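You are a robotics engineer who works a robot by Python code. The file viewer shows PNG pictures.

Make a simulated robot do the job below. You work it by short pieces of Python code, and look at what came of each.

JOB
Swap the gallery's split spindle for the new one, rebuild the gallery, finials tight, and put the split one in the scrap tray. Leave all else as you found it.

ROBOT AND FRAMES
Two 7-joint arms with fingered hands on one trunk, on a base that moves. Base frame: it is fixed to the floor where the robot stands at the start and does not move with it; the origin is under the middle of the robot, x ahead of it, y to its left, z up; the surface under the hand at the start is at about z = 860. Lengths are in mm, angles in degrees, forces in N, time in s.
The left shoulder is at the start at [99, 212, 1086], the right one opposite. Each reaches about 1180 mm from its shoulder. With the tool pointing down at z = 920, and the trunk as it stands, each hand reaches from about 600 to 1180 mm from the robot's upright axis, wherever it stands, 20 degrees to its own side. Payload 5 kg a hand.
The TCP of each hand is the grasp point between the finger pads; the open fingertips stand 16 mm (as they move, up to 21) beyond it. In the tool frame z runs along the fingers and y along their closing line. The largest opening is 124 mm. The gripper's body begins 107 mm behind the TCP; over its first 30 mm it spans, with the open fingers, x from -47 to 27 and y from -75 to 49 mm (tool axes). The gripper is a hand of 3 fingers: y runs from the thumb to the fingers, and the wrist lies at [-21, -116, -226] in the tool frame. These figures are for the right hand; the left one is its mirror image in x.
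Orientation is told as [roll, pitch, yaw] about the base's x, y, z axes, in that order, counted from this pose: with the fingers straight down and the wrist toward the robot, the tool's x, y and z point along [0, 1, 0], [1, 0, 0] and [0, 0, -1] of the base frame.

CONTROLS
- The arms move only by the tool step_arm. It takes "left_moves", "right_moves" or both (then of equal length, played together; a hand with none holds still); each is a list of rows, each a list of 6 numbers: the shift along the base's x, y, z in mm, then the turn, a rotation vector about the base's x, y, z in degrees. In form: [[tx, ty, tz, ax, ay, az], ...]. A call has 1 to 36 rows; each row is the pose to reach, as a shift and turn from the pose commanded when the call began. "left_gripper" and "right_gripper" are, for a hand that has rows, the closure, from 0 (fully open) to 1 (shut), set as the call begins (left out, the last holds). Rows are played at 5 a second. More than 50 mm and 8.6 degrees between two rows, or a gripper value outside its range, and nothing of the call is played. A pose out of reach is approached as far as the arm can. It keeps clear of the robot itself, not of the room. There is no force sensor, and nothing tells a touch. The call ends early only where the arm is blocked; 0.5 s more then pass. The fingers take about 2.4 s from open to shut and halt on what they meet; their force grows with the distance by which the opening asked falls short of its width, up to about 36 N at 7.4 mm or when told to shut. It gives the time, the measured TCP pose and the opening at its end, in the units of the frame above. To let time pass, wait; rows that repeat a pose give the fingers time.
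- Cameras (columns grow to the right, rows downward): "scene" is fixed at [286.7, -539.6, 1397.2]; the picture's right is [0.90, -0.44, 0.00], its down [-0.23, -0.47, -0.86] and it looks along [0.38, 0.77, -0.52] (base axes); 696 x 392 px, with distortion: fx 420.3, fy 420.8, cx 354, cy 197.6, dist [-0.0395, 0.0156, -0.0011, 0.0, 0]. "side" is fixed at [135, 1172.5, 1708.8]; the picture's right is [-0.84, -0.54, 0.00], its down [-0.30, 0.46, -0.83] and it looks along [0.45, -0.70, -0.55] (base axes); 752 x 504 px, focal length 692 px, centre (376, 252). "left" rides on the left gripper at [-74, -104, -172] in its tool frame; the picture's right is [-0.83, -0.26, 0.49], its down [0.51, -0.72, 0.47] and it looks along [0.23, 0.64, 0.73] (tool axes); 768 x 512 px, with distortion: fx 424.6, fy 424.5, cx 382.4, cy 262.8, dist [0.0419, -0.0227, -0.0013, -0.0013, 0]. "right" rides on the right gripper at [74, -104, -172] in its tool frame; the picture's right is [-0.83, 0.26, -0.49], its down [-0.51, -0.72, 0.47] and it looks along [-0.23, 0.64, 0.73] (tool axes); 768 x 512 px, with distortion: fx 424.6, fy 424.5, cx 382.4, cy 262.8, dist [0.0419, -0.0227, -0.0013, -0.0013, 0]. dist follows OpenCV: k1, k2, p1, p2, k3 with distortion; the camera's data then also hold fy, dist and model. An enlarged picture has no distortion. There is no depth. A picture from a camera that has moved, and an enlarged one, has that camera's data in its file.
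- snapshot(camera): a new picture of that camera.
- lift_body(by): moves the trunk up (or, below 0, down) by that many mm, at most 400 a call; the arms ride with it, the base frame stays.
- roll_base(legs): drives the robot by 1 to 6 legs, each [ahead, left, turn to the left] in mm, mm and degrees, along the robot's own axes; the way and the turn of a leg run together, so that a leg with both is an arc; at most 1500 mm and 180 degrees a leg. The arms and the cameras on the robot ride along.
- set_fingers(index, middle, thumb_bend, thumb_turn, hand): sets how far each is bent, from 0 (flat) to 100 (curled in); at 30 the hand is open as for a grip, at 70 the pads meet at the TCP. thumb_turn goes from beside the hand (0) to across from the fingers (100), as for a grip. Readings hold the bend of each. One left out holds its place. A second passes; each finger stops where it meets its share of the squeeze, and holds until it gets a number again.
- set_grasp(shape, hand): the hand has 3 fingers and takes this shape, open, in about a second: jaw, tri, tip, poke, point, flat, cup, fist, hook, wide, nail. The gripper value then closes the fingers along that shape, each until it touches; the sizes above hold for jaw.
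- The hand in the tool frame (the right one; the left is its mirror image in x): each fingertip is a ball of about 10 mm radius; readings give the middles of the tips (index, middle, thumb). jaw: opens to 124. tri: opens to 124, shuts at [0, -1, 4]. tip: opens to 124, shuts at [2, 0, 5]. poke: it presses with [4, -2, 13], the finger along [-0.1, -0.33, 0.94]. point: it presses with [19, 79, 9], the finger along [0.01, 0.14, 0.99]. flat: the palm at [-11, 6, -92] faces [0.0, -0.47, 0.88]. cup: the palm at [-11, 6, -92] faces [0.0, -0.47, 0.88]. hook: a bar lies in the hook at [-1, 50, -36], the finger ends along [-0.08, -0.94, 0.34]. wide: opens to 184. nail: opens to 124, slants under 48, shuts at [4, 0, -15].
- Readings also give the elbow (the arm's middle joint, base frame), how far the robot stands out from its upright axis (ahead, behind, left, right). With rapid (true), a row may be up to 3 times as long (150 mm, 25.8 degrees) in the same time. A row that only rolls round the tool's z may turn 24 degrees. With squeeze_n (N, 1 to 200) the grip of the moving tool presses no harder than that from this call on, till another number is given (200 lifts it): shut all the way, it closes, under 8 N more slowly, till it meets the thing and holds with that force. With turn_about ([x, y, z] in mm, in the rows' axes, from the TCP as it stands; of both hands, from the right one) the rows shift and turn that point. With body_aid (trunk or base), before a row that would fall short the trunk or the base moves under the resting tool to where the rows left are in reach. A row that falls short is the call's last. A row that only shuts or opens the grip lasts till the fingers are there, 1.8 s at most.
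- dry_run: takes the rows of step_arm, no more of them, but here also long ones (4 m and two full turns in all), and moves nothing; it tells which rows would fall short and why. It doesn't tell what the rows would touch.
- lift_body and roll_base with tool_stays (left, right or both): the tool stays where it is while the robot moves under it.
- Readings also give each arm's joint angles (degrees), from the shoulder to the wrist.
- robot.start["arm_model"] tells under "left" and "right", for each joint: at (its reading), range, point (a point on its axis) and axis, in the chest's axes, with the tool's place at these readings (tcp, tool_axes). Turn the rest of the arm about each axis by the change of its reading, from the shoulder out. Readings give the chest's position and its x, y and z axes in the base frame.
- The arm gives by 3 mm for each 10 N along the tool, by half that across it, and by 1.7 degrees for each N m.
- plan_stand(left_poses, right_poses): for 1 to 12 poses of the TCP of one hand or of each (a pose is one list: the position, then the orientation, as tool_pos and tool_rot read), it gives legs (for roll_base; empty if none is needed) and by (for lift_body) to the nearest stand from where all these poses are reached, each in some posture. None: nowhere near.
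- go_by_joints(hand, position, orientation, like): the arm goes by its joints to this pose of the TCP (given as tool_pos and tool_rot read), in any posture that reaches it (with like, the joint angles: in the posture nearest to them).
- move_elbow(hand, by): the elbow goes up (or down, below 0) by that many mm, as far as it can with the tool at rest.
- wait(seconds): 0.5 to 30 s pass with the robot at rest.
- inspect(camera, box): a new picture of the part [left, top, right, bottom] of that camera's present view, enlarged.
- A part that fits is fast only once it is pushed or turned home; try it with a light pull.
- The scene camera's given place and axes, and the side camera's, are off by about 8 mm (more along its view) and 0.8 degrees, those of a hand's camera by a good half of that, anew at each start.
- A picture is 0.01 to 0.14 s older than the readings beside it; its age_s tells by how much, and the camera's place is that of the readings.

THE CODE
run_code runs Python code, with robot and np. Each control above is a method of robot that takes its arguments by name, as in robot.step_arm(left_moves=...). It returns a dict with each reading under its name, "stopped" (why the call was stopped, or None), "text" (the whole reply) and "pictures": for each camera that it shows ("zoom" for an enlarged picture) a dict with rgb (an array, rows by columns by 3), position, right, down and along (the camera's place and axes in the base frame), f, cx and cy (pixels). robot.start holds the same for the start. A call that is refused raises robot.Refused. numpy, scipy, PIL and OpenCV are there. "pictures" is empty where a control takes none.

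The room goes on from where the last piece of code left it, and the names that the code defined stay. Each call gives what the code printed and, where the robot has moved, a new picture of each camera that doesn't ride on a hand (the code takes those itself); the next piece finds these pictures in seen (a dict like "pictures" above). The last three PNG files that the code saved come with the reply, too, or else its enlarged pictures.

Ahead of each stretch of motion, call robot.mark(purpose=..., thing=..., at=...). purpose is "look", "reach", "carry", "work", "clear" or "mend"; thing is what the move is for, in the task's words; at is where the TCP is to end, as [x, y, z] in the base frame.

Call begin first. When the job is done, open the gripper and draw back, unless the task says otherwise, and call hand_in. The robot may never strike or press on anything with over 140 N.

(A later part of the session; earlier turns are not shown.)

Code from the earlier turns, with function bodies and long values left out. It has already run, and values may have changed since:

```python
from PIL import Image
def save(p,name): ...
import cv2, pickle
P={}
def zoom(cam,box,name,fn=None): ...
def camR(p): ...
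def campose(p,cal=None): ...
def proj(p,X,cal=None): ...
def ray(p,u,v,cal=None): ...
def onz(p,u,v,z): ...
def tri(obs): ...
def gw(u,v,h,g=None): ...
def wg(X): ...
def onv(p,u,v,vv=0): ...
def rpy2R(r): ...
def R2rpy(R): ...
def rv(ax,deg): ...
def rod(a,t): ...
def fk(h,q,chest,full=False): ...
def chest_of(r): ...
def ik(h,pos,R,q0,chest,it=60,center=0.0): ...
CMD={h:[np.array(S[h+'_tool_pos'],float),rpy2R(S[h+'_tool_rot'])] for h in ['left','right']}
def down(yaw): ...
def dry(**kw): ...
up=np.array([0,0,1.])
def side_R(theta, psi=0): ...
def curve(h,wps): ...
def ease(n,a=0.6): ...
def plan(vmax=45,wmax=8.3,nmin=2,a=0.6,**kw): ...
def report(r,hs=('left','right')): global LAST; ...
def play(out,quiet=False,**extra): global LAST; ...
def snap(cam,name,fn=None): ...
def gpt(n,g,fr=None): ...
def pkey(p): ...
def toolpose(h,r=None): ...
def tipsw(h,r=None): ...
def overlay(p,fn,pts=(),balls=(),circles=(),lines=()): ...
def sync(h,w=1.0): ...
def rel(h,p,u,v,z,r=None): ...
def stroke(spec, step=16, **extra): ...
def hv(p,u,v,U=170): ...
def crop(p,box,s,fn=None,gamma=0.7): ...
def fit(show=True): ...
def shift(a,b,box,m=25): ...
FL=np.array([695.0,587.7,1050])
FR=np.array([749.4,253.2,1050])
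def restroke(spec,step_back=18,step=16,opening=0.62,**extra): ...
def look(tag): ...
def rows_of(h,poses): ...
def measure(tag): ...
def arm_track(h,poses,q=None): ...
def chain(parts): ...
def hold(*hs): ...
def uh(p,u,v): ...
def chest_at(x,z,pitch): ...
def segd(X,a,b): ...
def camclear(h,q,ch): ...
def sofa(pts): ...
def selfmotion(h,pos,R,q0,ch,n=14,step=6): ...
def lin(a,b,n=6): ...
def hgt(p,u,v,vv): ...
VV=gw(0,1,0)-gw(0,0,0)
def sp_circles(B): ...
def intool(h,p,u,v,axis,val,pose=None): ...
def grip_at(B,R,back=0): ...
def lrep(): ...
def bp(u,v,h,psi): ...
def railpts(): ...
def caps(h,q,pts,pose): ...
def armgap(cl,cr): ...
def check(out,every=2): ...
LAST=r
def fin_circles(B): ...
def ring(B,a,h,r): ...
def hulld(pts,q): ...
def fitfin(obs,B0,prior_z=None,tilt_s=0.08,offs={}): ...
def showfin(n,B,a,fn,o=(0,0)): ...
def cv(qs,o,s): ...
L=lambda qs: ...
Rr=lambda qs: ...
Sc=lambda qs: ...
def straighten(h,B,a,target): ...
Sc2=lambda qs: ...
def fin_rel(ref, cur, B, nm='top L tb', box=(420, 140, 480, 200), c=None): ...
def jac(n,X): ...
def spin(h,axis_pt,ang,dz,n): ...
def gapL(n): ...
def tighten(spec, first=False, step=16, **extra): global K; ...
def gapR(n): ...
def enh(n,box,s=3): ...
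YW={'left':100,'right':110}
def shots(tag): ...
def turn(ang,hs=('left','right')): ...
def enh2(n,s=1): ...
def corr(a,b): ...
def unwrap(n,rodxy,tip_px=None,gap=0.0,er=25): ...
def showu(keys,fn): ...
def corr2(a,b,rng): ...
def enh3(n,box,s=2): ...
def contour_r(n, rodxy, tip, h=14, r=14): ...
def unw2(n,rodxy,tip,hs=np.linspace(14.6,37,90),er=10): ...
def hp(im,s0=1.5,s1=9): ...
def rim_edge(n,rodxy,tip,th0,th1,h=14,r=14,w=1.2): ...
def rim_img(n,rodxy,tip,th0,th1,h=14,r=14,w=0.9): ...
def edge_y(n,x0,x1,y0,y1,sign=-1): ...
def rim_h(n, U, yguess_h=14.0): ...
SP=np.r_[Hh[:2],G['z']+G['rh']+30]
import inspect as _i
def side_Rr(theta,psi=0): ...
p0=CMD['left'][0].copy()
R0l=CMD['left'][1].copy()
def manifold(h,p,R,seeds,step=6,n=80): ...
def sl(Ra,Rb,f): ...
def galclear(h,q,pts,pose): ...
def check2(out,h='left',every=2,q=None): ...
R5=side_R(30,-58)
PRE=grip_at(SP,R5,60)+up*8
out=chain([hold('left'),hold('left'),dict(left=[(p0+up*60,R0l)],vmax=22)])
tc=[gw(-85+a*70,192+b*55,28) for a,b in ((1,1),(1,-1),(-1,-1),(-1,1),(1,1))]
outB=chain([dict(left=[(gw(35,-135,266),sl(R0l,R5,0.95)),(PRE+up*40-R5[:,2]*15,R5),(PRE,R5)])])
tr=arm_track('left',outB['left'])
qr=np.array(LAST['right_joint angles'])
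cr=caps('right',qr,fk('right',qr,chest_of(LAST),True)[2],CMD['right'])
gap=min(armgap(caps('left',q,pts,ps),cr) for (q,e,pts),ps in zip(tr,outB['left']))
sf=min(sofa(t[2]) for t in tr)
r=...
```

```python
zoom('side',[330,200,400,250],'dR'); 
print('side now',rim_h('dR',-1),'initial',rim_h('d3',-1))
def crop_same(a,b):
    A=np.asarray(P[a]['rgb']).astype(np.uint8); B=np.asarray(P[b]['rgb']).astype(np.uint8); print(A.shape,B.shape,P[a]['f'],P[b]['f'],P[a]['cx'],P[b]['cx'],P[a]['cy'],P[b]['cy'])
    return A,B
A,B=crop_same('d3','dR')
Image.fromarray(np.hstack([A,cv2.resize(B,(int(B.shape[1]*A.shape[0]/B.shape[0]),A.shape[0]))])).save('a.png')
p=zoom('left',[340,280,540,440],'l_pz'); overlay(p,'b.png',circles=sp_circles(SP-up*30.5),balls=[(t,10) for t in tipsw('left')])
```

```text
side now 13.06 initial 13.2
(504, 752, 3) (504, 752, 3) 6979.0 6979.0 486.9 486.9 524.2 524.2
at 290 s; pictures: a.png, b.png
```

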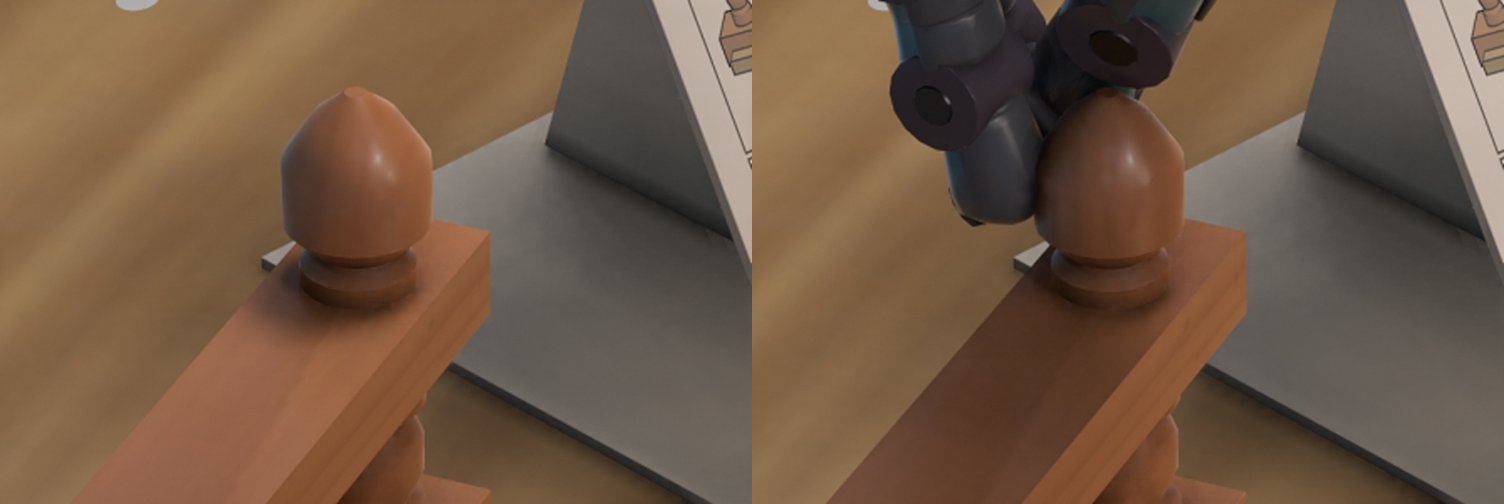

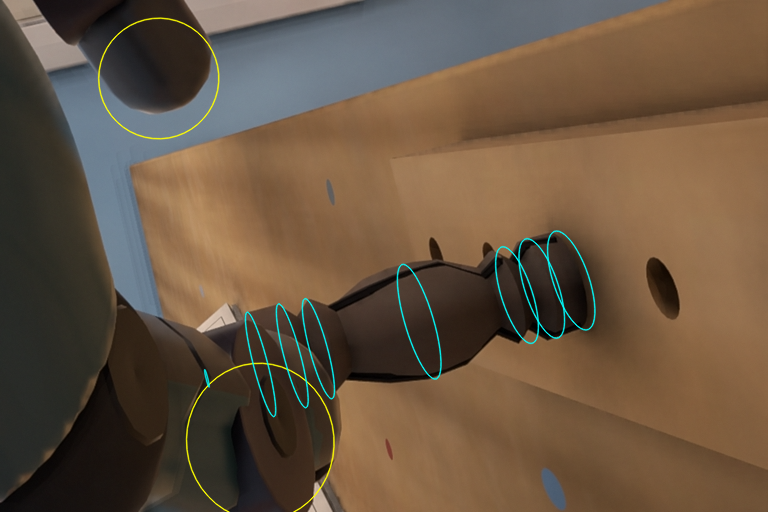

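```python
report(LAST,('right',))
p=zoom('side',[315,160,415,240],'dR2'); overlay(p,'a.png',balls=[(t,10) for t in tipsw('right')],pts=[toolpose('right')[0],FR])
p=snap('right','r_now'); overlay(p,'b.png',balls=[(t,10) for t in tipsw('right')],pts=[toolpose('right')[0],FR],circles=[(FR-up*5,14)])
```

```text
t 289.9 stopped None
  right [ 757.1  252.8 1053.1] [0.3, -0.7, -2.1] err [ 7.7 -0.4  3.1] [ 0.27 -0.71 -0.1 ] g [-171.5    7.4  193.3] open 0.0 
    tips [[9.6, 10.4, 6.1], [-10.5, 13.6, 7.0], [-14.9, 8.7, -4.7]] [67.0, 66.0, 77.0, 100.0] 
    q [130.0, 2.4, -97.9, 86.6, 64.3, -81.4, 90.0] elbow [545.9, -196.9, 1318.4]
at 290 s; pictures: a.png, b.png
```

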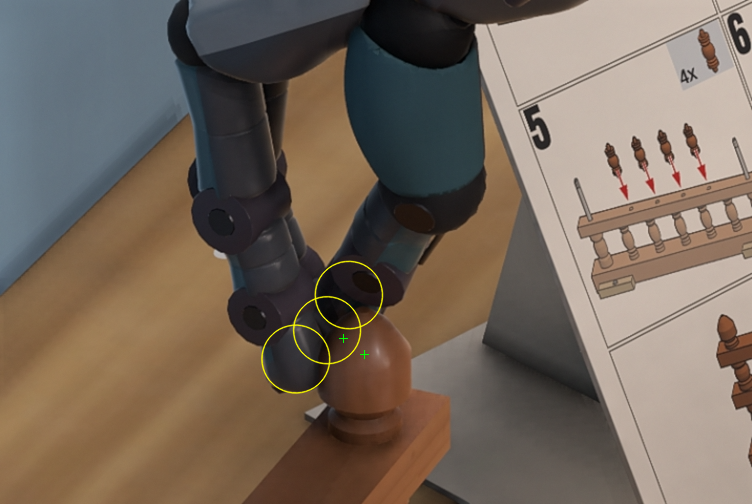

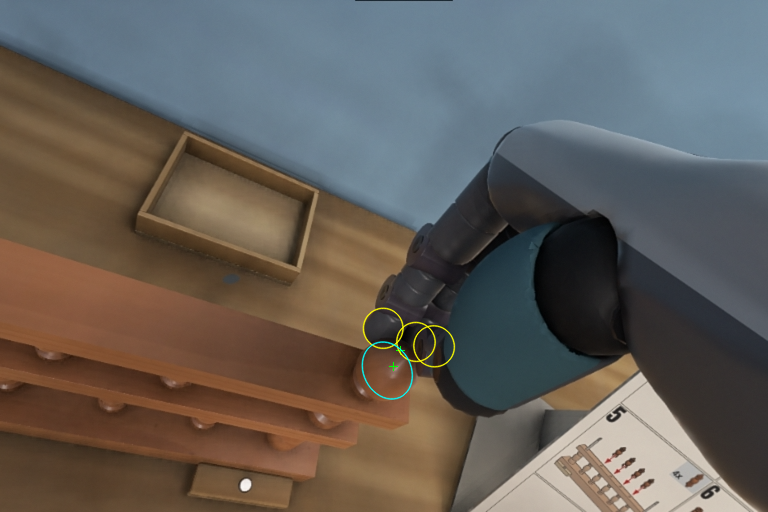

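```python
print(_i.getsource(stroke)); print(YW,FR,FL,CMD['right'])
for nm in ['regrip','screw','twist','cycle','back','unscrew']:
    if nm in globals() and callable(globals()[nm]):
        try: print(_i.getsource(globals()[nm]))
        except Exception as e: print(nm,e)
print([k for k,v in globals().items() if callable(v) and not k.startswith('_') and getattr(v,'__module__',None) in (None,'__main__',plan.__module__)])
ch=chest_of(LAST)
for y in (60,40,20,0,-20,-40,-50):
    q,e=ik('right',FR,down(y),LAST['right_joint angles'],ch); pts=fk('right',q,ch,True)[2]
    ql=np.array(LAST['left_joint angles']); 
    print(y,q.round(0),round(e,1),wg(pts[3]).round(0),wg(pts[5]).round(0),round(camclear('right',q,ch)[0]),round(armgap(caps('left',ql,fk('left',ql,ch,True)[2],CMD['left']),caps('right',q,pts,(FR,down(y))))))
```

```text
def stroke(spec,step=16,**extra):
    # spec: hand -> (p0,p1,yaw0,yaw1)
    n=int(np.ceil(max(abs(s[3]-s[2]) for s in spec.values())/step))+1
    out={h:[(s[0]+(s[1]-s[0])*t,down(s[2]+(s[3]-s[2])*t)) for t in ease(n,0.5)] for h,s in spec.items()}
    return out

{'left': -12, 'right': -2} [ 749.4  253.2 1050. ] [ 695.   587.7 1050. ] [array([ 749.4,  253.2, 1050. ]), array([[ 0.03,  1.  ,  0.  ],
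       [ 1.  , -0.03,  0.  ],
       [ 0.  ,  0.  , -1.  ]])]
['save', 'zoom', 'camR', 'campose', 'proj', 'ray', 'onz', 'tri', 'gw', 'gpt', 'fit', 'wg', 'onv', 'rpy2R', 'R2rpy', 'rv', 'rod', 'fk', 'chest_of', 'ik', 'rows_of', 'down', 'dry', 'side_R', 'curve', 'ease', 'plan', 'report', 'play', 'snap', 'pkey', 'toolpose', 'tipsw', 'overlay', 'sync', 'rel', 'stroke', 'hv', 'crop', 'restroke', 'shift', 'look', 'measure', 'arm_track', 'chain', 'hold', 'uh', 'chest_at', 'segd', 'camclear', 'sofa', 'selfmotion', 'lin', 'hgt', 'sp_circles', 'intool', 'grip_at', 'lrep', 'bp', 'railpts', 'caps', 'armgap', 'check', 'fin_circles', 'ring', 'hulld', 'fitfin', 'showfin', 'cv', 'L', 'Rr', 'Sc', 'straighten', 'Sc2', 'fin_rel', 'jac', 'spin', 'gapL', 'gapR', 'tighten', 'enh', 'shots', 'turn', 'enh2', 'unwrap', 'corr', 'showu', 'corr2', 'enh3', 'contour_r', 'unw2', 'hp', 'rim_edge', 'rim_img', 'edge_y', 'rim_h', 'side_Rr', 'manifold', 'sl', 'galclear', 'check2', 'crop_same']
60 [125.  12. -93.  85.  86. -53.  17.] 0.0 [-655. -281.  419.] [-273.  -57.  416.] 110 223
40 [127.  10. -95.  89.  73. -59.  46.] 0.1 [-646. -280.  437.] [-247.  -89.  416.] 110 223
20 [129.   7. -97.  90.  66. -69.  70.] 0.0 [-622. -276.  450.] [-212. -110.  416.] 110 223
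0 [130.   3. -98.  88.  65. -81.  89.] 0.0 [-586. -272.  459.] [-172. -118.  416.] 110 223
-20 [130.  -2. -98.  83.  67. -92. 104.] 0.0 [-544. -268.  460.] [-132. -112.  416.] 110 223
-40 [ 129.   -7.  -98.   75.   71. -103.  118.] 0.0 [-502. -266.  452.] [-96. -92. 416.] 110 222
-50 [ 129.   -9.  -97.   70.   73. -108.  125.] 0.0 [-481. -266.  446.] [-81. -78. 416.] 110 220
at 290 s; pictures: none, as the robot has not moved
```

```python
zoom('right',[280,265,430,415],'rX0')
robot.mark(purpose='mend',thing='right finial',at=list(map(float,FR)))
rows=[(FR+up*12+[2,0,0],down(-2)),(FR+up*25+[2,0,0],down(0)),(FR+up*30+[1,0,0],down(7)),(FR+up*30,down(17)),(FR+up*30,down(27)),(FR+up*27,down(35)),(FR+up*19,down(41)),(FR+up*10,down(44)),(FR+up*3,down(45)),(FR,down(45))]
# keep each row inside the turn limit
rows=[(p,R) for p,R in rows]
o={'right':[(FR+up*h+np.array([dx,0,0]),down(y)) for h,dx,y in [(12,2,-2),(25,2,0),(30,1,7),(30,0,15),(30,0,23),(29,0,31),(24,0,38),(16,0,43),(8,0,45),(2,0,45),(0,0,45)]]}
r=play(o,right_gripper=0.60); YW['right']=45
p=zoom('side',[315,160,415,240],'dR3'); overlay(p,'a.png',balls=[(t,10) for t in tipsw('right')],pts=[toolpose('right')[0],FR])
p=zoom('right',[280,265,500,435],'rX1'); overlay(p,'b.png',balls=[(t,10) for t in tipsw('right')],circles=[(FR-up*5,14)])
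zoom('side',[330,200,400,250],'dR4','c.png'); print(rim_h('dR4',-1))
```

```text
t 292.4 stopped None
  right [ 748.1  252.8 1048.8] [-0.1, -0.4, 45.0] err [-1.3 -0.4 -1.2] [ 0.21 -0.35 -0.  ] g [-170.    -1.5  189. ] open 49.0 
    tips [[11.5, 33.3, 3.9], [-11.8, 33.9, 5.0], [-0.3, -36.0, 2.3]] [54.0, 54.0, 54.0, 100.0] 
    q [124.6, 10.9, -92.7, 88.3, 74.0, -57.9, 38.7] elbow [548.5, -270.0, 1279.3]
13.04
at 292 s; pictures: scene, side, a.png, b.png, c.png
```

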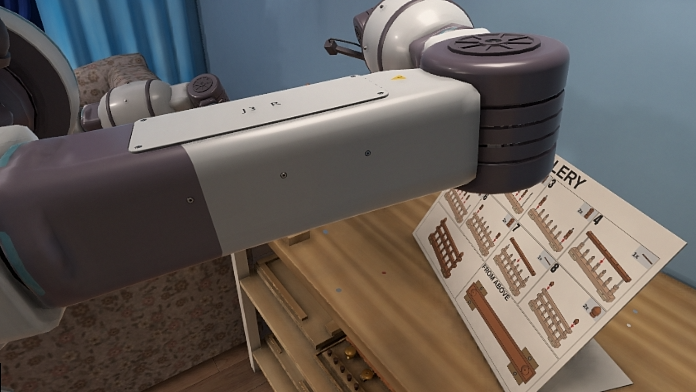

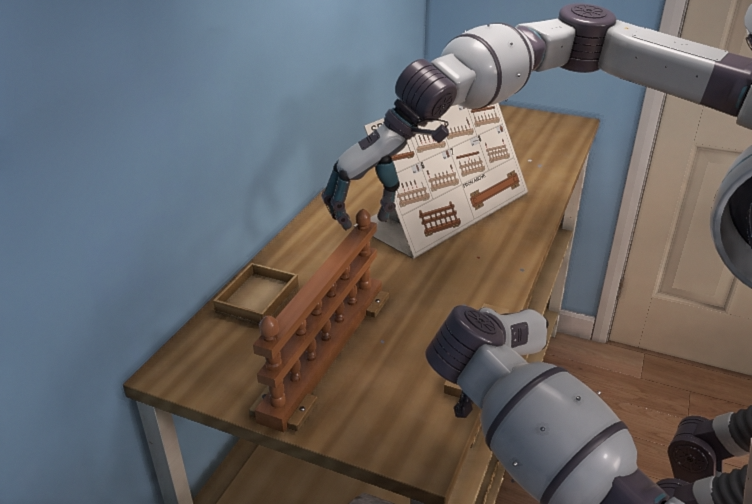

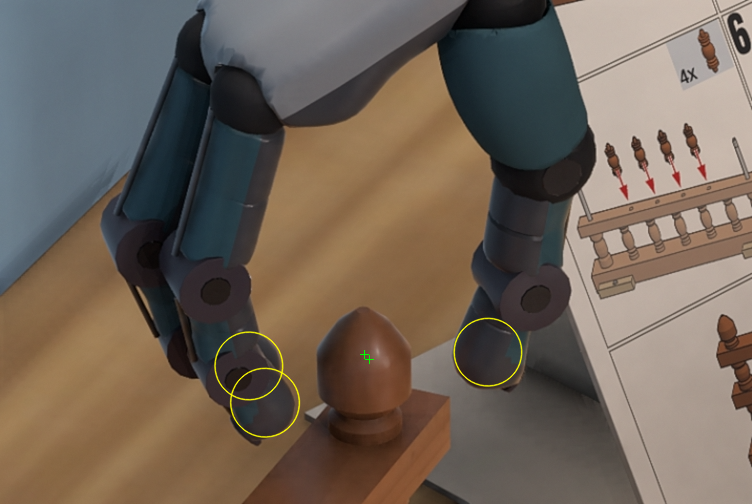

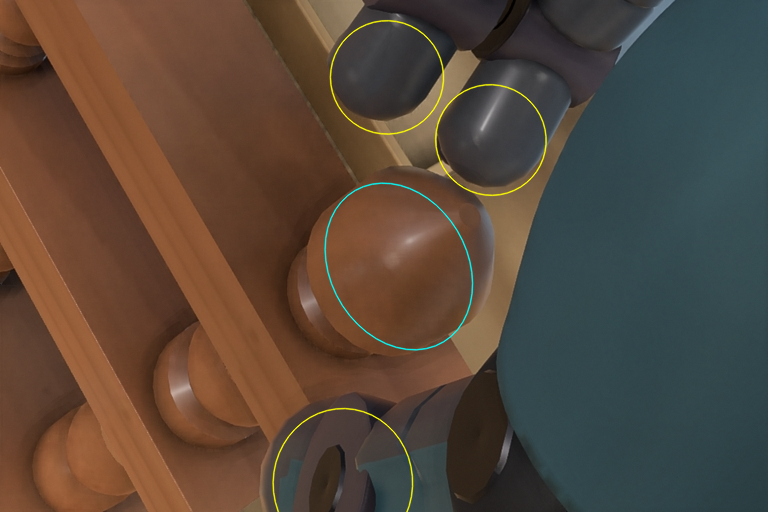

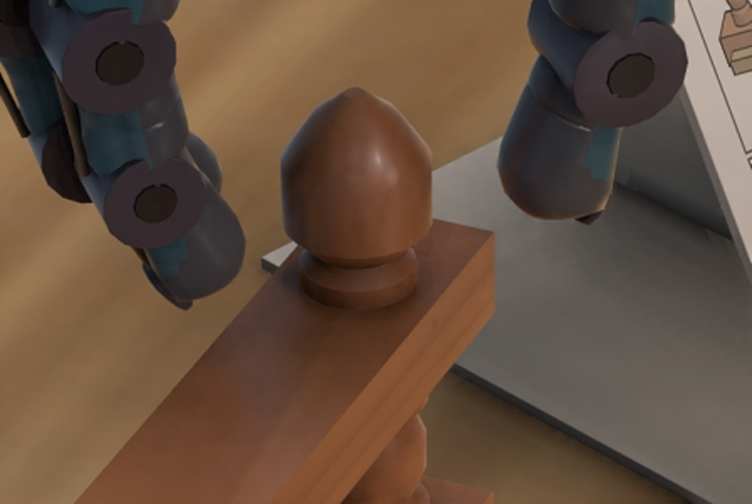

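```python
robot.mark(purpose='work',thing='right finial',at=list(map(float,FR)))
C=FR+np.array([0.8,0.2,0.3])
o=stroke({'right':(C,C,45,0)},10); o={'right':[(C,down(45))]+o['right']}
r=play(o,right_gripper=1.0); YW['right']=0
zoom('side',[330,200,400,250],'dR5','a.png'); print(rim_h('dR5',-1), 'before',rim_h('dR4',-1),'initial',rim_h('d3',-1))
p=zoom('right',[280,265,500,435],'rX2'); overlay(p,'b.png',balls=[(t,10) for t in tipsw('right')],circles=[(FR-up*5,14)])
```

```text
t 295.7 stopped None
  right [ 749.7  257.  1050.2] [0.3, -0.2, 0.6] err [-0.5  3.6 -0.1] [ 0.3 -0.2  0.6] g [-166.1    0.7  190.4] open 16.5 
    tips [[12.2, 14.3, 5.1], [-12.7, 18.3, 3.9], [-5.3, -20.0, 2.0]] [68.0, 65.0, 62.0, 100.0] 
    q [129.3, 2.9, -97.0, 87.5, 64.0, -80.8, 87.9] elbow [545.8, -200.6, 1314.5]
13.02 before 13.04 initial 13.2
at 296 s; pictures: scene, side, a.png, b.png
```

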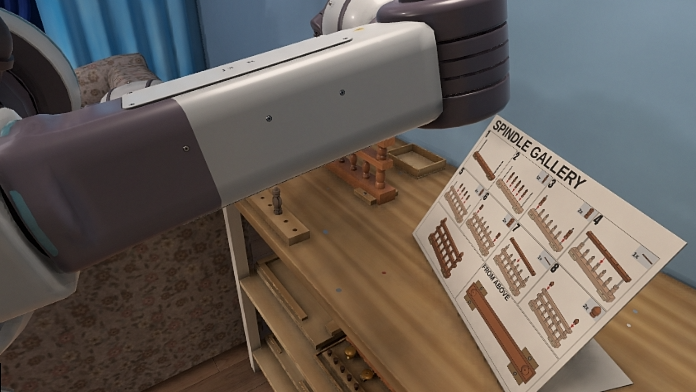

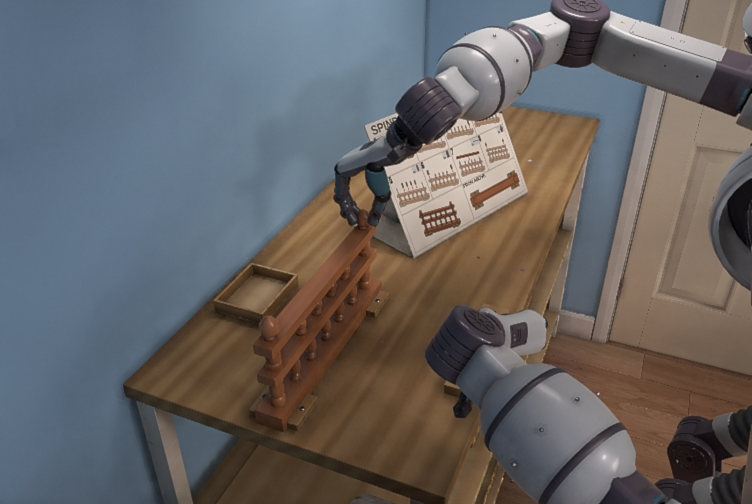

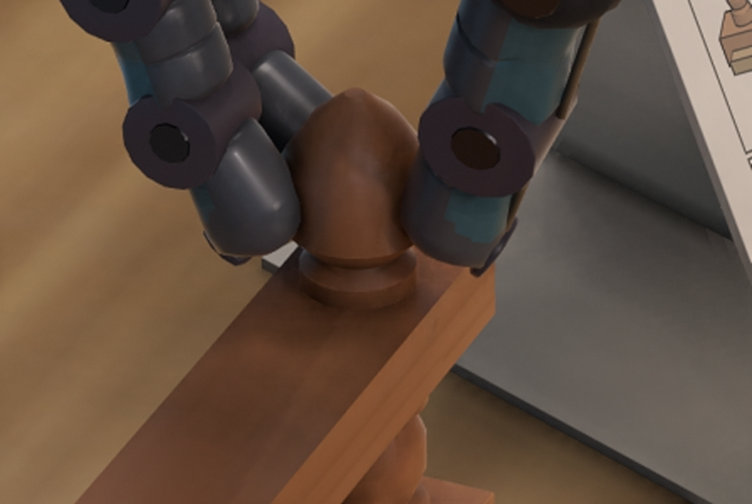

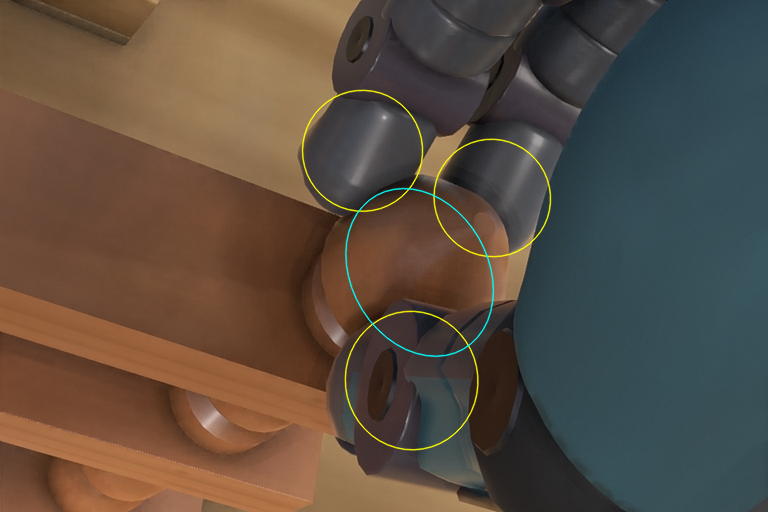

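```python
ch=chest_of(LAST); SC=np.array([286.7,-539.6,1397.2])
SH=[gw(-343,-42,0)+t*(gw(-400,96,268)-gw(-343,-42,0)) for t in np.linspace(0,1,8)]
pr=CMD['right'][0].copy()
for tgt,y in (((-330,-190,270),0),((-400,-230,260),-10),((-480,-260,250),-15),((-560,-280,230),-20)):
    o=chain([hold('right'),hold('right'),dict(right=[(pr+up*45,down(0)),(gw(-215,-70,262),down(y*0.2)),(gw(*tgt),down(y))])])
    tr=arm_track('right',o['right']); 
    dsc=min(min(segd(SC,a,b)[0]-r_ for a,b,r_ in caps('right',q,pts,ps)) for (q,e,pts),ps in zip(tr,o['right']))
    dsh=min(min(segd(X,a,b)[0]-r_ for a,b,r_ in caps('right',q,pts,ps) for X in SH) for (q,e,pts),ps in zip(tr,o['right']))
    q,e,pts=tr[-1]
    print(tgt,gw(*tgt).round(0),len(tr),'e',round(max(t[1] for t in tr),1),'q',q.round(0),'elbow',pts[3].round(0),'wrist',pts[5].round(0),'scene cam',round(dsc),'sheet',round(dsh),'px elbow',proj(P['s_now'],pts[3]).round(0),'px wrist',proj(P['s_now'],pts[5]).round(0),'px tcp',proj(P['s_now'],gw(*tgt)).round(0))
```

```text
(-330, -190, 270) [ 588.   65. 1130.] 12 e 0.0 q [138.  27. -91. 125.  72. -91.  98.] elbow [ 492. -399. 1370.] wrist [ 472.   43. 1355.] scene cam 159 sheet 162 px elbow [[628.  26.]] px wrist [[286. -14.]] px tcp [[357. 132.]]
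(-400, -230, 260) [ 560.  -11. 1120.] 14 e 0.0 q [138.  35. -92. 133.  73. -97. 106.] elbow [ 464. -454. 1366.] wrist [ 442.  -12. 1345.] scene cam 115 sheet 162 px elbow [[723.  68.]] px wrist [[276.   0.]] px tcp [[363. 158.]]
(-480, -260, 250) [ 543.  -95. 1110.] 16 e 0.0 q [139.  46. -93. 139.  73. -98. 106.] elbow [ 413. -528. 1349.] wrist [ 425.  -85. 1335.] scene cam 56 sheet 162 px elbow [[1007.  294.]] px wrist [[283.  19.]] px tcp [[379. 191.]]
(-560, -280, 230) [ 536. -177. 1090.] 18 e 0.0 q [138.  57. -95. 143.  69. -98. 103.] elbow [ 348. -594. 1319.] wrist [ 420. -157. 1315.] scene cam 33 sheet 162 px elbow [[715112. 763999.]] px wrist [[303.  54.]] px tcp [[406. 237.]]
at 296 s; pictures: none, as the robot has not moved
```

```python
tgt=gw(-350,-195,270)
o=chain([hold('right'),hold('right'),dict(right=[(pr+up*45,down(0)),(gw(-215,-70,262),down(0)),(tgt,down(0))],vmax=38)])
print([wg(p).round(0) for p,R in o['right']])
robot.mark(purpose='clear',thing='right finial',at=list(map(float,tgt)))
r=play(o,right_gripper=0.5); report(r,('left',)); lrep()
zoom('side',[330,200,400,250],'dR6','a.png'); print(rim_h('dR6',-1),'initial',rim_h('d3',-1))
p=zoom('left',[340,280,540,440],'l_pz2'); overlay(p,'b.png',circles=sp_circles(SP-up*30.5),balls=[(t,10) for t in tipsw('left')])
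snap('right','r_w','c.png')
```

```text
[array([-170.,    1.,  191.]), array([-170.,    1.,  191.]), array([-170.,    1.,  206.]), array([-170.,    1.,  225.]), array([-170.,   -1.,  239.]), array([-181.,  -18.,  250.]), array([-200.,  -49.,  259.]), array([-221.,  -77.,  263.]), array([-241., -101.,  265.]), array([-263., -123.,  267.]), array([-285., -144.,  268.]), array([-306., -162.,  269.]), array([-324., -176.,  270.]), array([-339., -187.,  270.]), array([-350., -195.,  270.])]
t 300.6 stopped None
  right [ 586.2   44.4 1129.9] [0.0, -0.1, 0.2] err [0.12 0.33 0.14] [ 0.  -0.1  0.2] g [-349.7 -194.8  270.1] open 61.4 
    tips [[11.4, 41.2, 5.0], [-11.7, 40.4, 4.9], [0.4, -42.1, 3.4]] [50.0, 50.0, 51.0, 100.0] 
    q [137.4, 30.0, -91.2, 126.8, 71.5, -91.0, 96.6] elbow [483.6, -417.5, 1366.8]
t 300.6 stopped None
  left [450.9 299.9 953.8] [60.1, 0.2, -138.8] err [-1.46  0.09  3.27] [ 0.06 -0.22 -0.05] g [ -75.8 -287.3   94. ] open 42.8 
    tips [[-0.9, 31.0, 5.3], [13.6, -4.5, -57.3], [-0.2, -32.5, 3.0]] [56.0, 93.0, 57.0, 100.0] 
    q [-0.2, 59.8, 26.8, 126.9, 127.7, -76.5, -141.8] elbow [-3.5, 632.3, 1008.7]
  left elbow [ 326. -683.  151.] sofa 16 chest [58.2, -1.0, 1235.0]
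13.0 initial 13.2
at 301 s; pictures: scene, side, a.png, b.png, c.png
```

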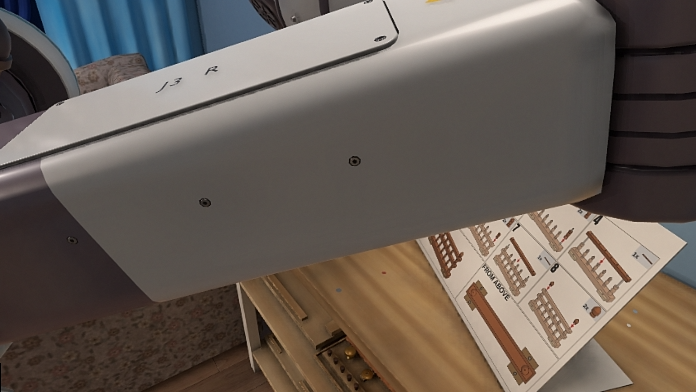

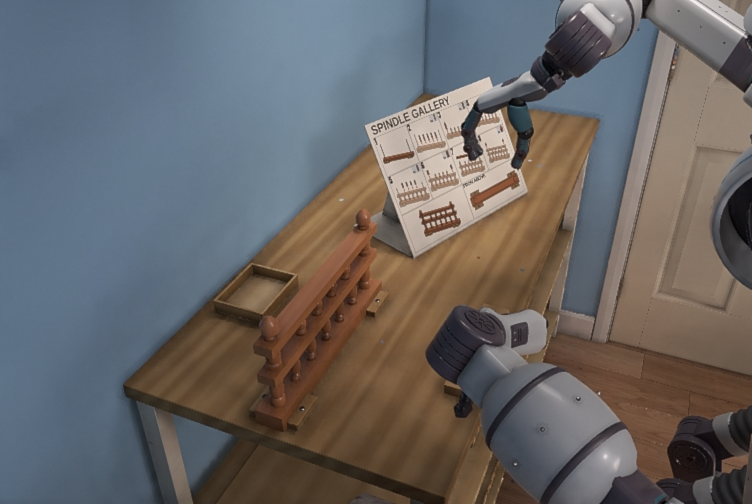

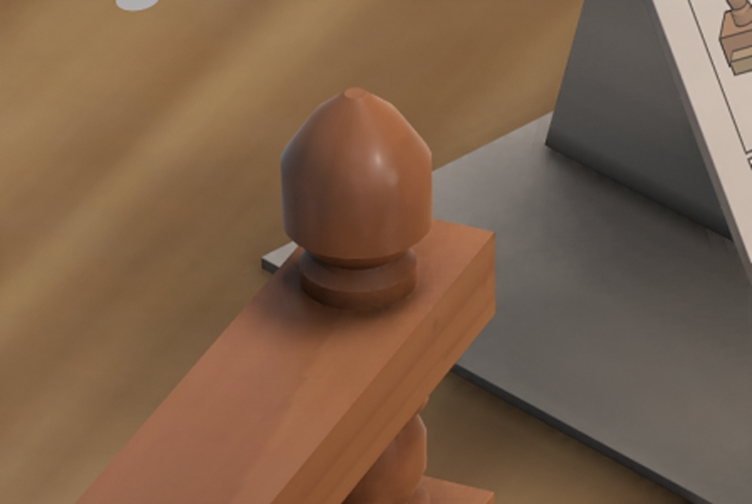

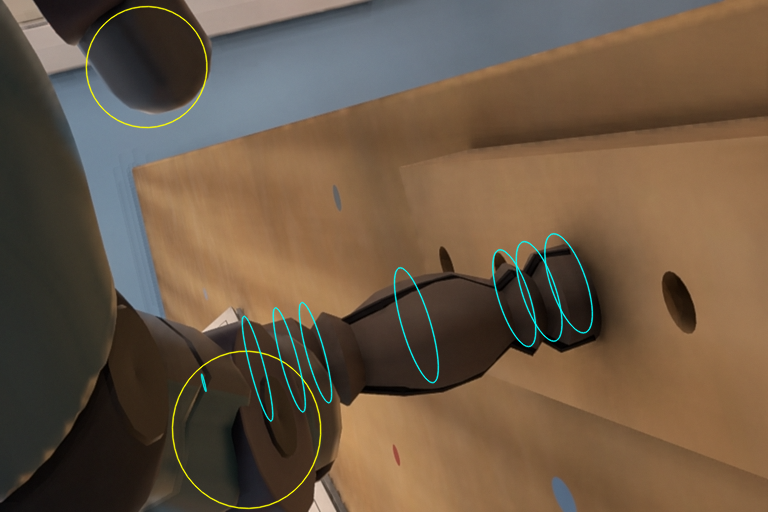

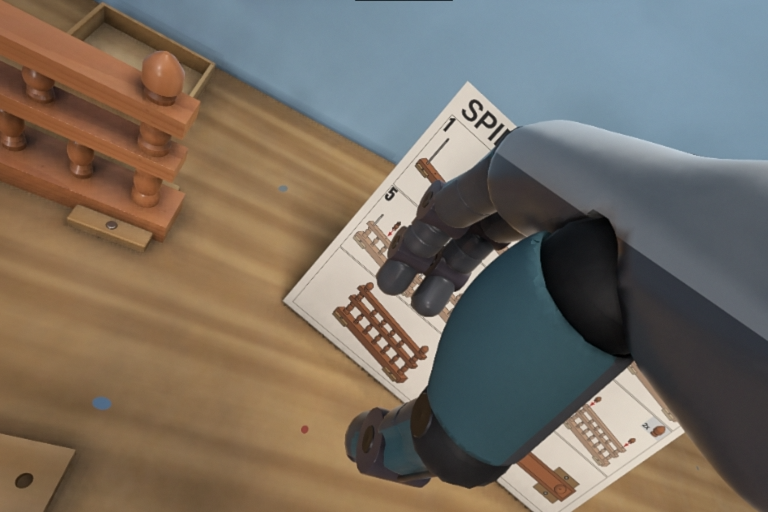

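```python
pg=grip_at(SP,R5)
robot.mark(purpose='reach',thing='split spindle',at=list(map(float,pg)))
o=chain([dict(left=[(grip_at(SP,R5,28)+up*1,R5),(pg,R5)],vmax=18)])
r=play(o,left_gripper=0.72); lrep()
p=zoom('left',[300,260,500,440],'l_g0'); overlay(p,'a.png',circles=sp_circles(SP-up*30.5),balls=[(t,10) for t in tipsw('left')])
T=tipsw('left'); print('mid of tips - SP (tool)',((T[0]+T[2])/2-SP)@R5)
```

```text
t 302.8 stopped None
  left [486.9 260.4 914. ] [60.1, 0.1, -138.8] err [ 0.28 -0.34  1.47] [-0.01 -0.14 -0.05] g [-120.5 -258.1   54.2] open 32.7 
    tips [[-0.4, 27.1, 4.9], [13.6, -4.5, -57.3], [-0.2, -28.2, 4.0]] [58.0, 93.0, 59.0, 100.0] 
    q [10.6, 61.6, 9.8, 124.2, 123.7, -69.9, -143.1] elbow [40.9, 636.4, 1004.2]
  left elbow [ 322. -636.  146.] sofa 11 chest [57.7, 1.0, 1237.6]
mid of tips - SP (tool) [ 1.9   0.27 -0.1 ]
at 303 s; pictures: scene, side, a.png
```

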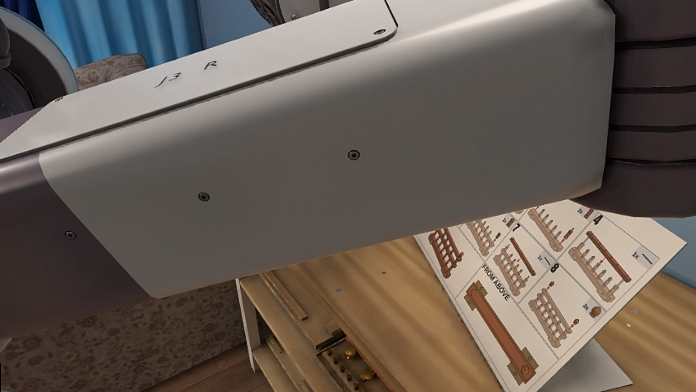

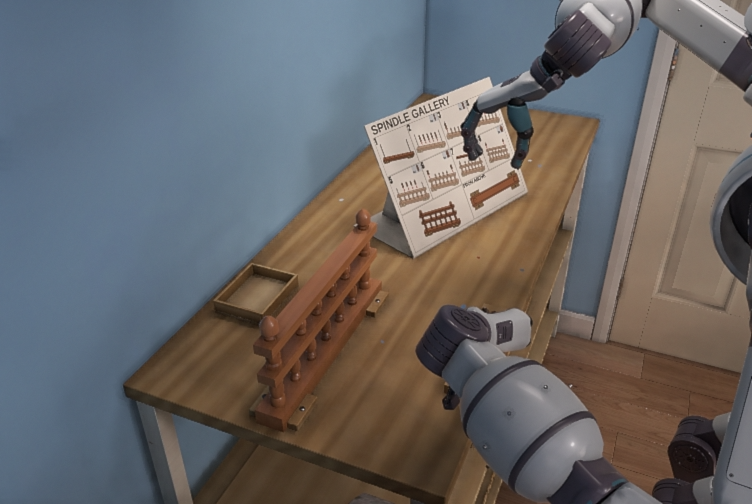

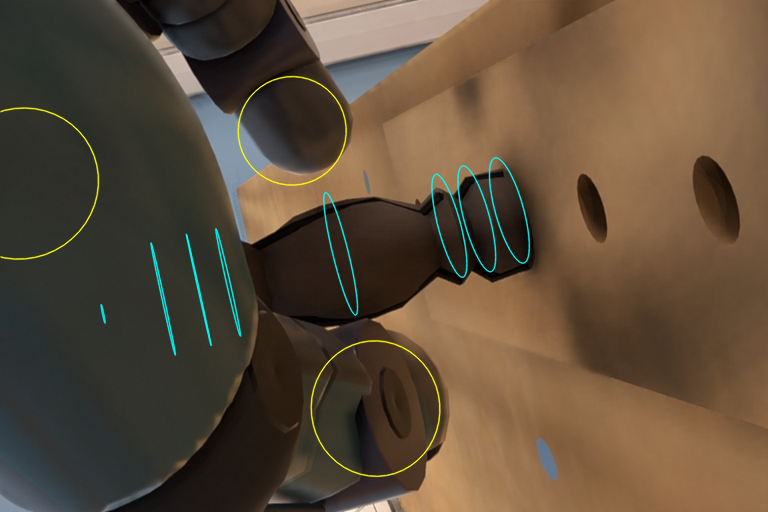

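```python
pg2=pg+R5@np.array([-1.5,-0.7,0])
r=play({'left':[(pg2,R5)]*3},left_gripper=1.0,squeeze_n=15)
p=zoom('left',[300,260,500,440],'l_g1'); overlay(p,'a.png',circles=sp_circles(SP-up*30.5),balls=[(t,10) for t in tipsw('left')])
if 14<r['left_opening']<24:
    BT=gw(-85,192,17)
    robot.mark(purpose='carry',thing='split spindle',at=list(map(float,BT)))
    r=play({'left':[(pg2+up*h,R5) for h in (3,8,15,24,32)]}); lrep()
    p=zoom('left',[300,260,500,440],'l_g2'); overlay(p,'b.png',circles=sp_circles(SP-up*30.5+up*32),balls=[(t,10) for t in tipsw('left')])
```

```text
t 303.8 stopped None
  left [487.3 260.  912.8] [60.1, 0.2, -138.8] err [ 0.65 -1.77  1.57] [ 0.06 -0.22 -0.05] g [-121.  -257.8   53. ] open 11.6 
    tips [[-2.3, 16.1, 6.7], [13.6, -4.5, -57.3], [-0.9, -20.6, 4.2]] [64.0, 93.0, 64.0, 100.0] 
    q [10.6, 61.5, 9.7, 124.0, 123.7, -70.0, -143.2] elbow [40.9, 636.4, 1004.2]
at 304 s; pictures: scene, side, a.png
```

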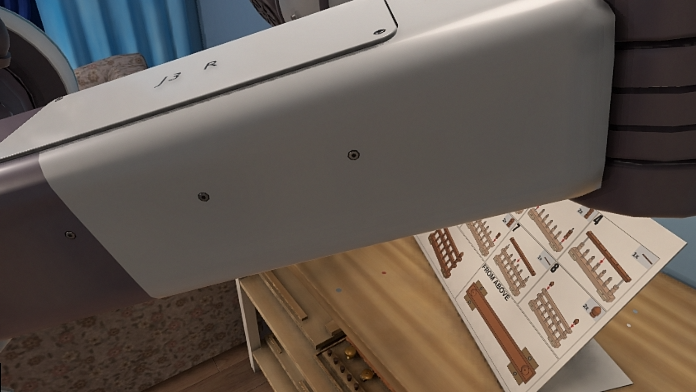

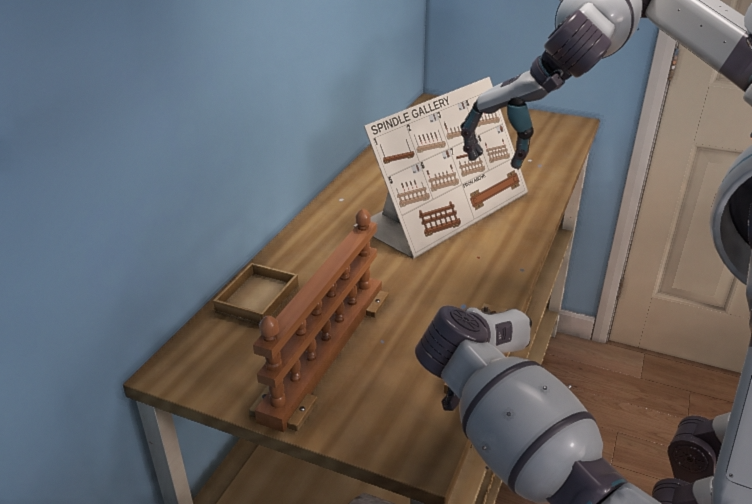

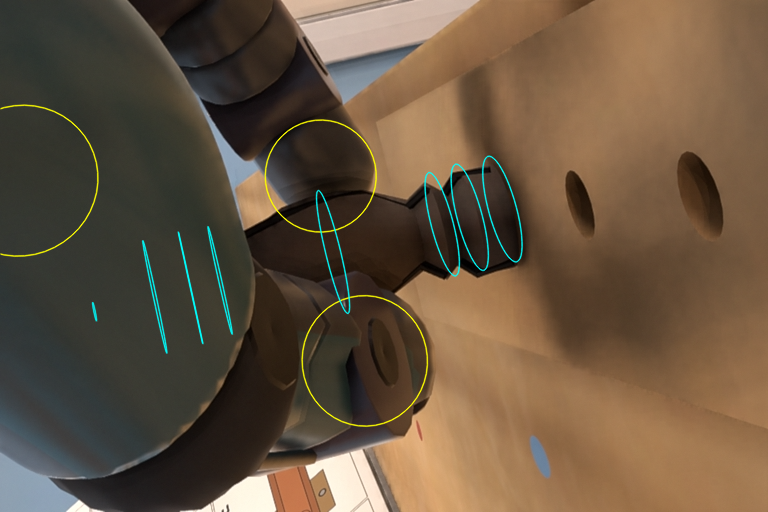

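```python
BT=gw(-85,192,17)
robot.mark(purpose='carry',thing='split spindle',at=list(map(float,BT)))
r=play({'left':[(pg2+up*h,R5) for h in (3,8,15,24,32)]}); lrep()
p=zoom('left',[300,260,500,440],'l_g2'); overlay(p,'b.png',circles=sp_circles(SP-up*30.5+up*32),balls=[(t,10) for t in tipsw('left')])
```

```text
t 305.3 stopped None
  left [486.6 261.9 944.5] [60.0, 0.2, -138.8] err [-0.05  0.13  1.27] [ 0.13 -0.15 -0.05] g [-119.  -258.2   84.7] open 15.1 
    tips [[-3.7, 14.8, 4.8], [12.7, -3.2, -69.6], [0.1, -18.9, 3.1]] [66.0, 100.0, 64.0, 100.0] 
    q [10.7, 63.0, 12.7, 125.6, 125.7, -70.3, -140.5] elbow [45.2, 641.4, 1018.7]
  left elbow [ 328. -632.  157.] sofa 22 chest [57.6, 1.0, 1237.6]
at 305 s; pictures: scene, side, b.png
```

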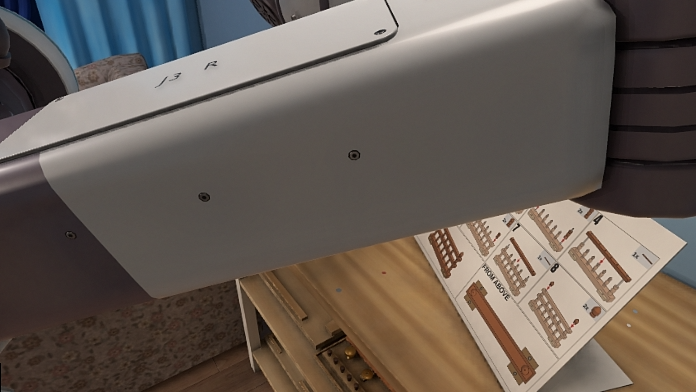

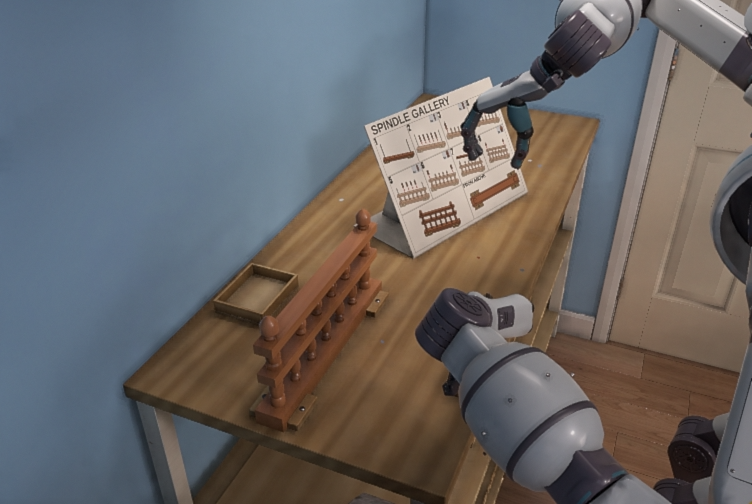

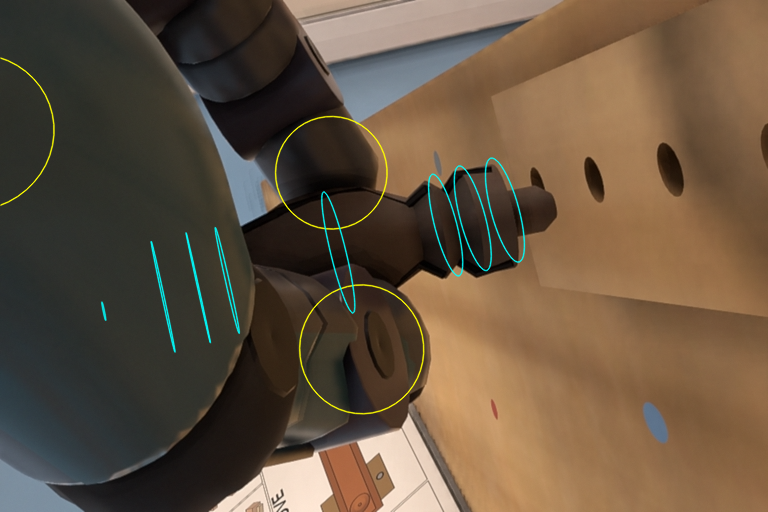

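```python
p=zoom('side',[205,255,305,325],'dT'); 
overlay(p,'a.png',pts=[gw(-85+a*65,192+b*50,h) for a,b in ((-1,1),(-1,-1)) for h in (0,28)])
save(p,'b.png')
ch=chest_of(LAST)
SPT=np.array([-1.4,-0.8,3.4])
RT=side_R(113,84); BT=gw(-85,190,19); pT=BT-RT@SPT
oC=chain([dict(left=[(gw(-108,-175,215),sl(R5,RT,0.33)),(gw(-88,0,250),sl(R5,RT,0.75)),(pT+up*130-VV*12,RT),(pT+up*25,RT)]),])
tr=check2(oC,every=3)
qr=np.array(LAST['right_joint angles']); cr=caps('right',qr,fk('right',qr,ch,True)[2],CMD['right'])
print('gap',min(armgap(caps('left',q,pts,ps),cr) for (q,e,pts),ps in zip(tr,oC['left'])))
ax=np.array([0.866,0,-0.5])
for p_,R_ in oC['left'][10:28:2]: print(wg(p_+R_@(SPT-40*ax)).round(0),wg(p_+R_@(SPT+40*ax)).round(0))
q,e=ik('left',pT,RT,tr[-1][0],ch); print(q.round(0),e,galclear('left',q,fk('left',q,ch,True)[2],(pT,RT)))
```

```text
0 [-119. -255.   93.] q [  10.   63.   14.  126.  127.  -69. -138.] e0 elb [ 329. -632.  160.] wr [ 100. -258.  223.] cam [  94. -272.  114.] camclr 107 sofa 24 gal (170, 2)
 3 [-116. -239.  132.] q [  10.   65.   17.  127.  129.  -64. -126.] e0 elb [ 336. -627.  177.] wr [ 105. -258.  256.] cam [  92. -284.  151.] camclr 104 sofa 41 gal (170, 4)
 6 [-113. -213.  180.] q [  10.   70.   21.  127.  132.  -55. -108.] e0 elb [ 348. -615.  211.] wr [ 108. -254.  300.] cam [  83. -296.  202.] camclr 103 sofa 74 gal (145, 4)
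 9 [-108. -174.  216.] q [  9.  77.  23. 127. 132. -43. -88.] e0 elb [ 362. -597.  268.] wr [ 105. -243.  337.] cam [  63. -298.  252.] camclr 106 sofa 131 gal (116, 4)
12 [-101. -122.  234.] q [  5.  88.  24. 124. 130. -30. -63.] e0 elb [ 366. -567.  351.] wr [  95. -217.  365.] cam [  32. -277.  299.] camclr 110 sofa 214 gal (81, 4)
15 [-93. -56. 247.] q [  4. 103.  20. 118. 127. -19. -35.] e0 elb [ 343. -519.  463.] wr [  81. -168.  395.] cam [  -4. -221.  349.] camclr 110 sofa 311 gal (51, 4)
18 [-87.  26. 246.] q [ -3. 120.  19. 107. 137. -14. -16.] e0 elb [ 277. -450.  563.] wr [ 63. -92. 415.] cam [ -37. -127.  387.] camclr 110 sofa 370 gal (45, 4)
21 [-83. 142. 195.] q [-21. 132.  26.  87. 148. -18.  -6.] e0 elb [ 193. -347.  563.] wr [ 46.  30. 383.] cam [-62.  16. 367.] camclr 110 sofa 388 gal (71, 4)
24 [-82. 184. 131.] q [-30. 138.  26.  77. 153. -20.   1.] e0 elb [ 148. -298.  534.] wr [ 37.  80. 331.] cam [-73.  80. 319.] camclr 110 sofa 376 gal (97, 3)
27 [-82. 191.  64.] q [-38. 138.  30.  74. 154. -17.  -3.] e0 elb [ 146. -279.  488.] wr [ 37.  87. 263.] cam [-73.  87. 251.] camclr 110 sofa 332 gal (46, 2)
28 [-82. 191.  47.] q [-40. 138.  31.  73. 154. -16.  -3.] e0 elb [ 146. -275.  476.] wr [ 37.  87. 246.] cam [-73.  88. 234.] camclr 110 sofa 320 gal (32, 2)
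gap 149.30801695984513
[-121. -178.  187.] [ -92. -137.  250.]
[-122. -144.  204.] [-82. -99. 257.]
[-122. -102.  219.] [-72. -57. 262.]
[-122.  -51.  229.] [-62. -11. 262.]
[-123.    9.  231.] [-54.  42. 255.]
[-123.   94.  204.] [-49. 117. 221.]
[-124.  159.  164.] [-46. 172. 176.]
[-124.  178.  124.] [-46. 187. 134.]
[-124.  184.   77.] [-46. 193.  87.]
[-43. 138.  33.  72. 154. -15.  -5.] 0.0008003989710687038 (12, 2)
at 305 s; pictures: a.png, b.png
```

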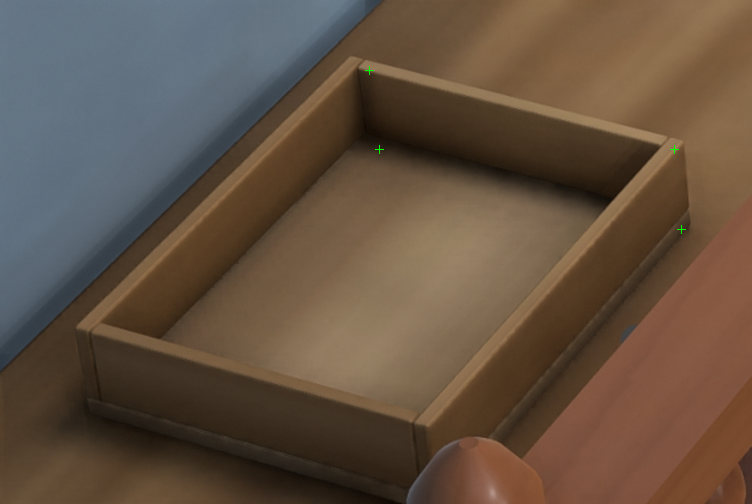

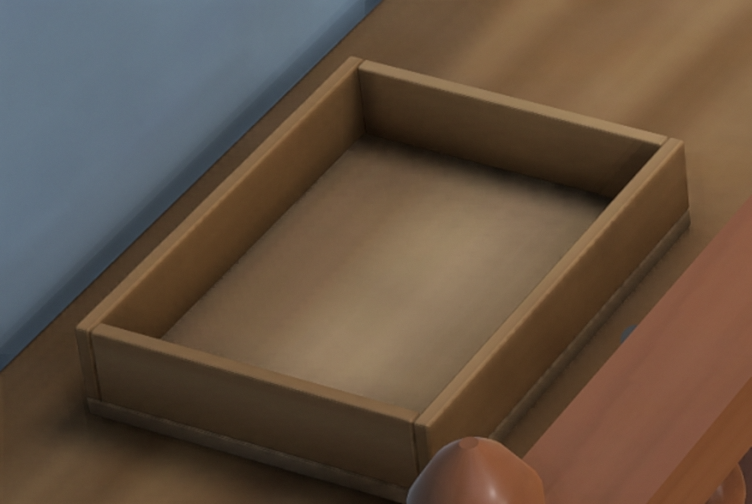

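```python
BT=gw(-86,193,19.5); pT=BT-RT@SPT
oC=chain([dict(left=[(gw(-108,-175,215),sl(R5,RT,0.33)),(gw(-88,0,250),sl(R5,RT,0.75)),(pT+up*130-VV*12,RT),(pT+up*25,RT)],a=0.7,vmax=42)])
d=dry(**oC)
if 'every row' in d['text']:
    robot.mark(purpose='carry',thing='split spindle',at=list(map(float,pT)))
    r=play(oC); lrep()
    tc=[gw(-86+a*65,193+b*50,28) for a,b in ((1,1),(1,-1),(-1,-1),(-1,1),(1,1))]
    t_,R_=toolpose('left')
    p=snap('left','l_t0'); overlay(p,'a.png',lines=[tc,[t_+R_@(SPT-40*ax),t_+R_@(SPT+40*ax)]],balls=[(t,10) for t in tipsw('left')],pts=[gw(-86,193,5)])
    zoom('side',[180,170,380,350],'dT1','b.png')
```

```text
every row is in reach
left fingertips at the last pose, as now bent (base frame): [[942.0, 365.0, 904.0], [921.0, 408.0, 967.0], [908.0, 367.0, 904.0]]
t 312.3 stopped None
  left [926.8 367.3 906.4] [-22.7, 0.0, 3.0] err [-0.44 -2.36 -0.45] [ 0.3   0.02 -0.25] g [-85.7 193.3  46.6] open 15.1 
    tips [[-3.7, 14.8, 4.8], [12.6, -3.0, -70.1], [0.1, -18.9, 3.1]] [66.0, 100.0, 64.0, 100.0] 
    q [-44.9, 134.1, 41.8, 72.3, 134.0, -19.9, 9.9] elbow [413.4, 541.8, 1306.6]
  left elbow [ 166. -283.  447.] sofa 304 chest [56.2, 0.4, 1238.5]
at 312 s; pictures: scene, side, a.png, b.png
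```

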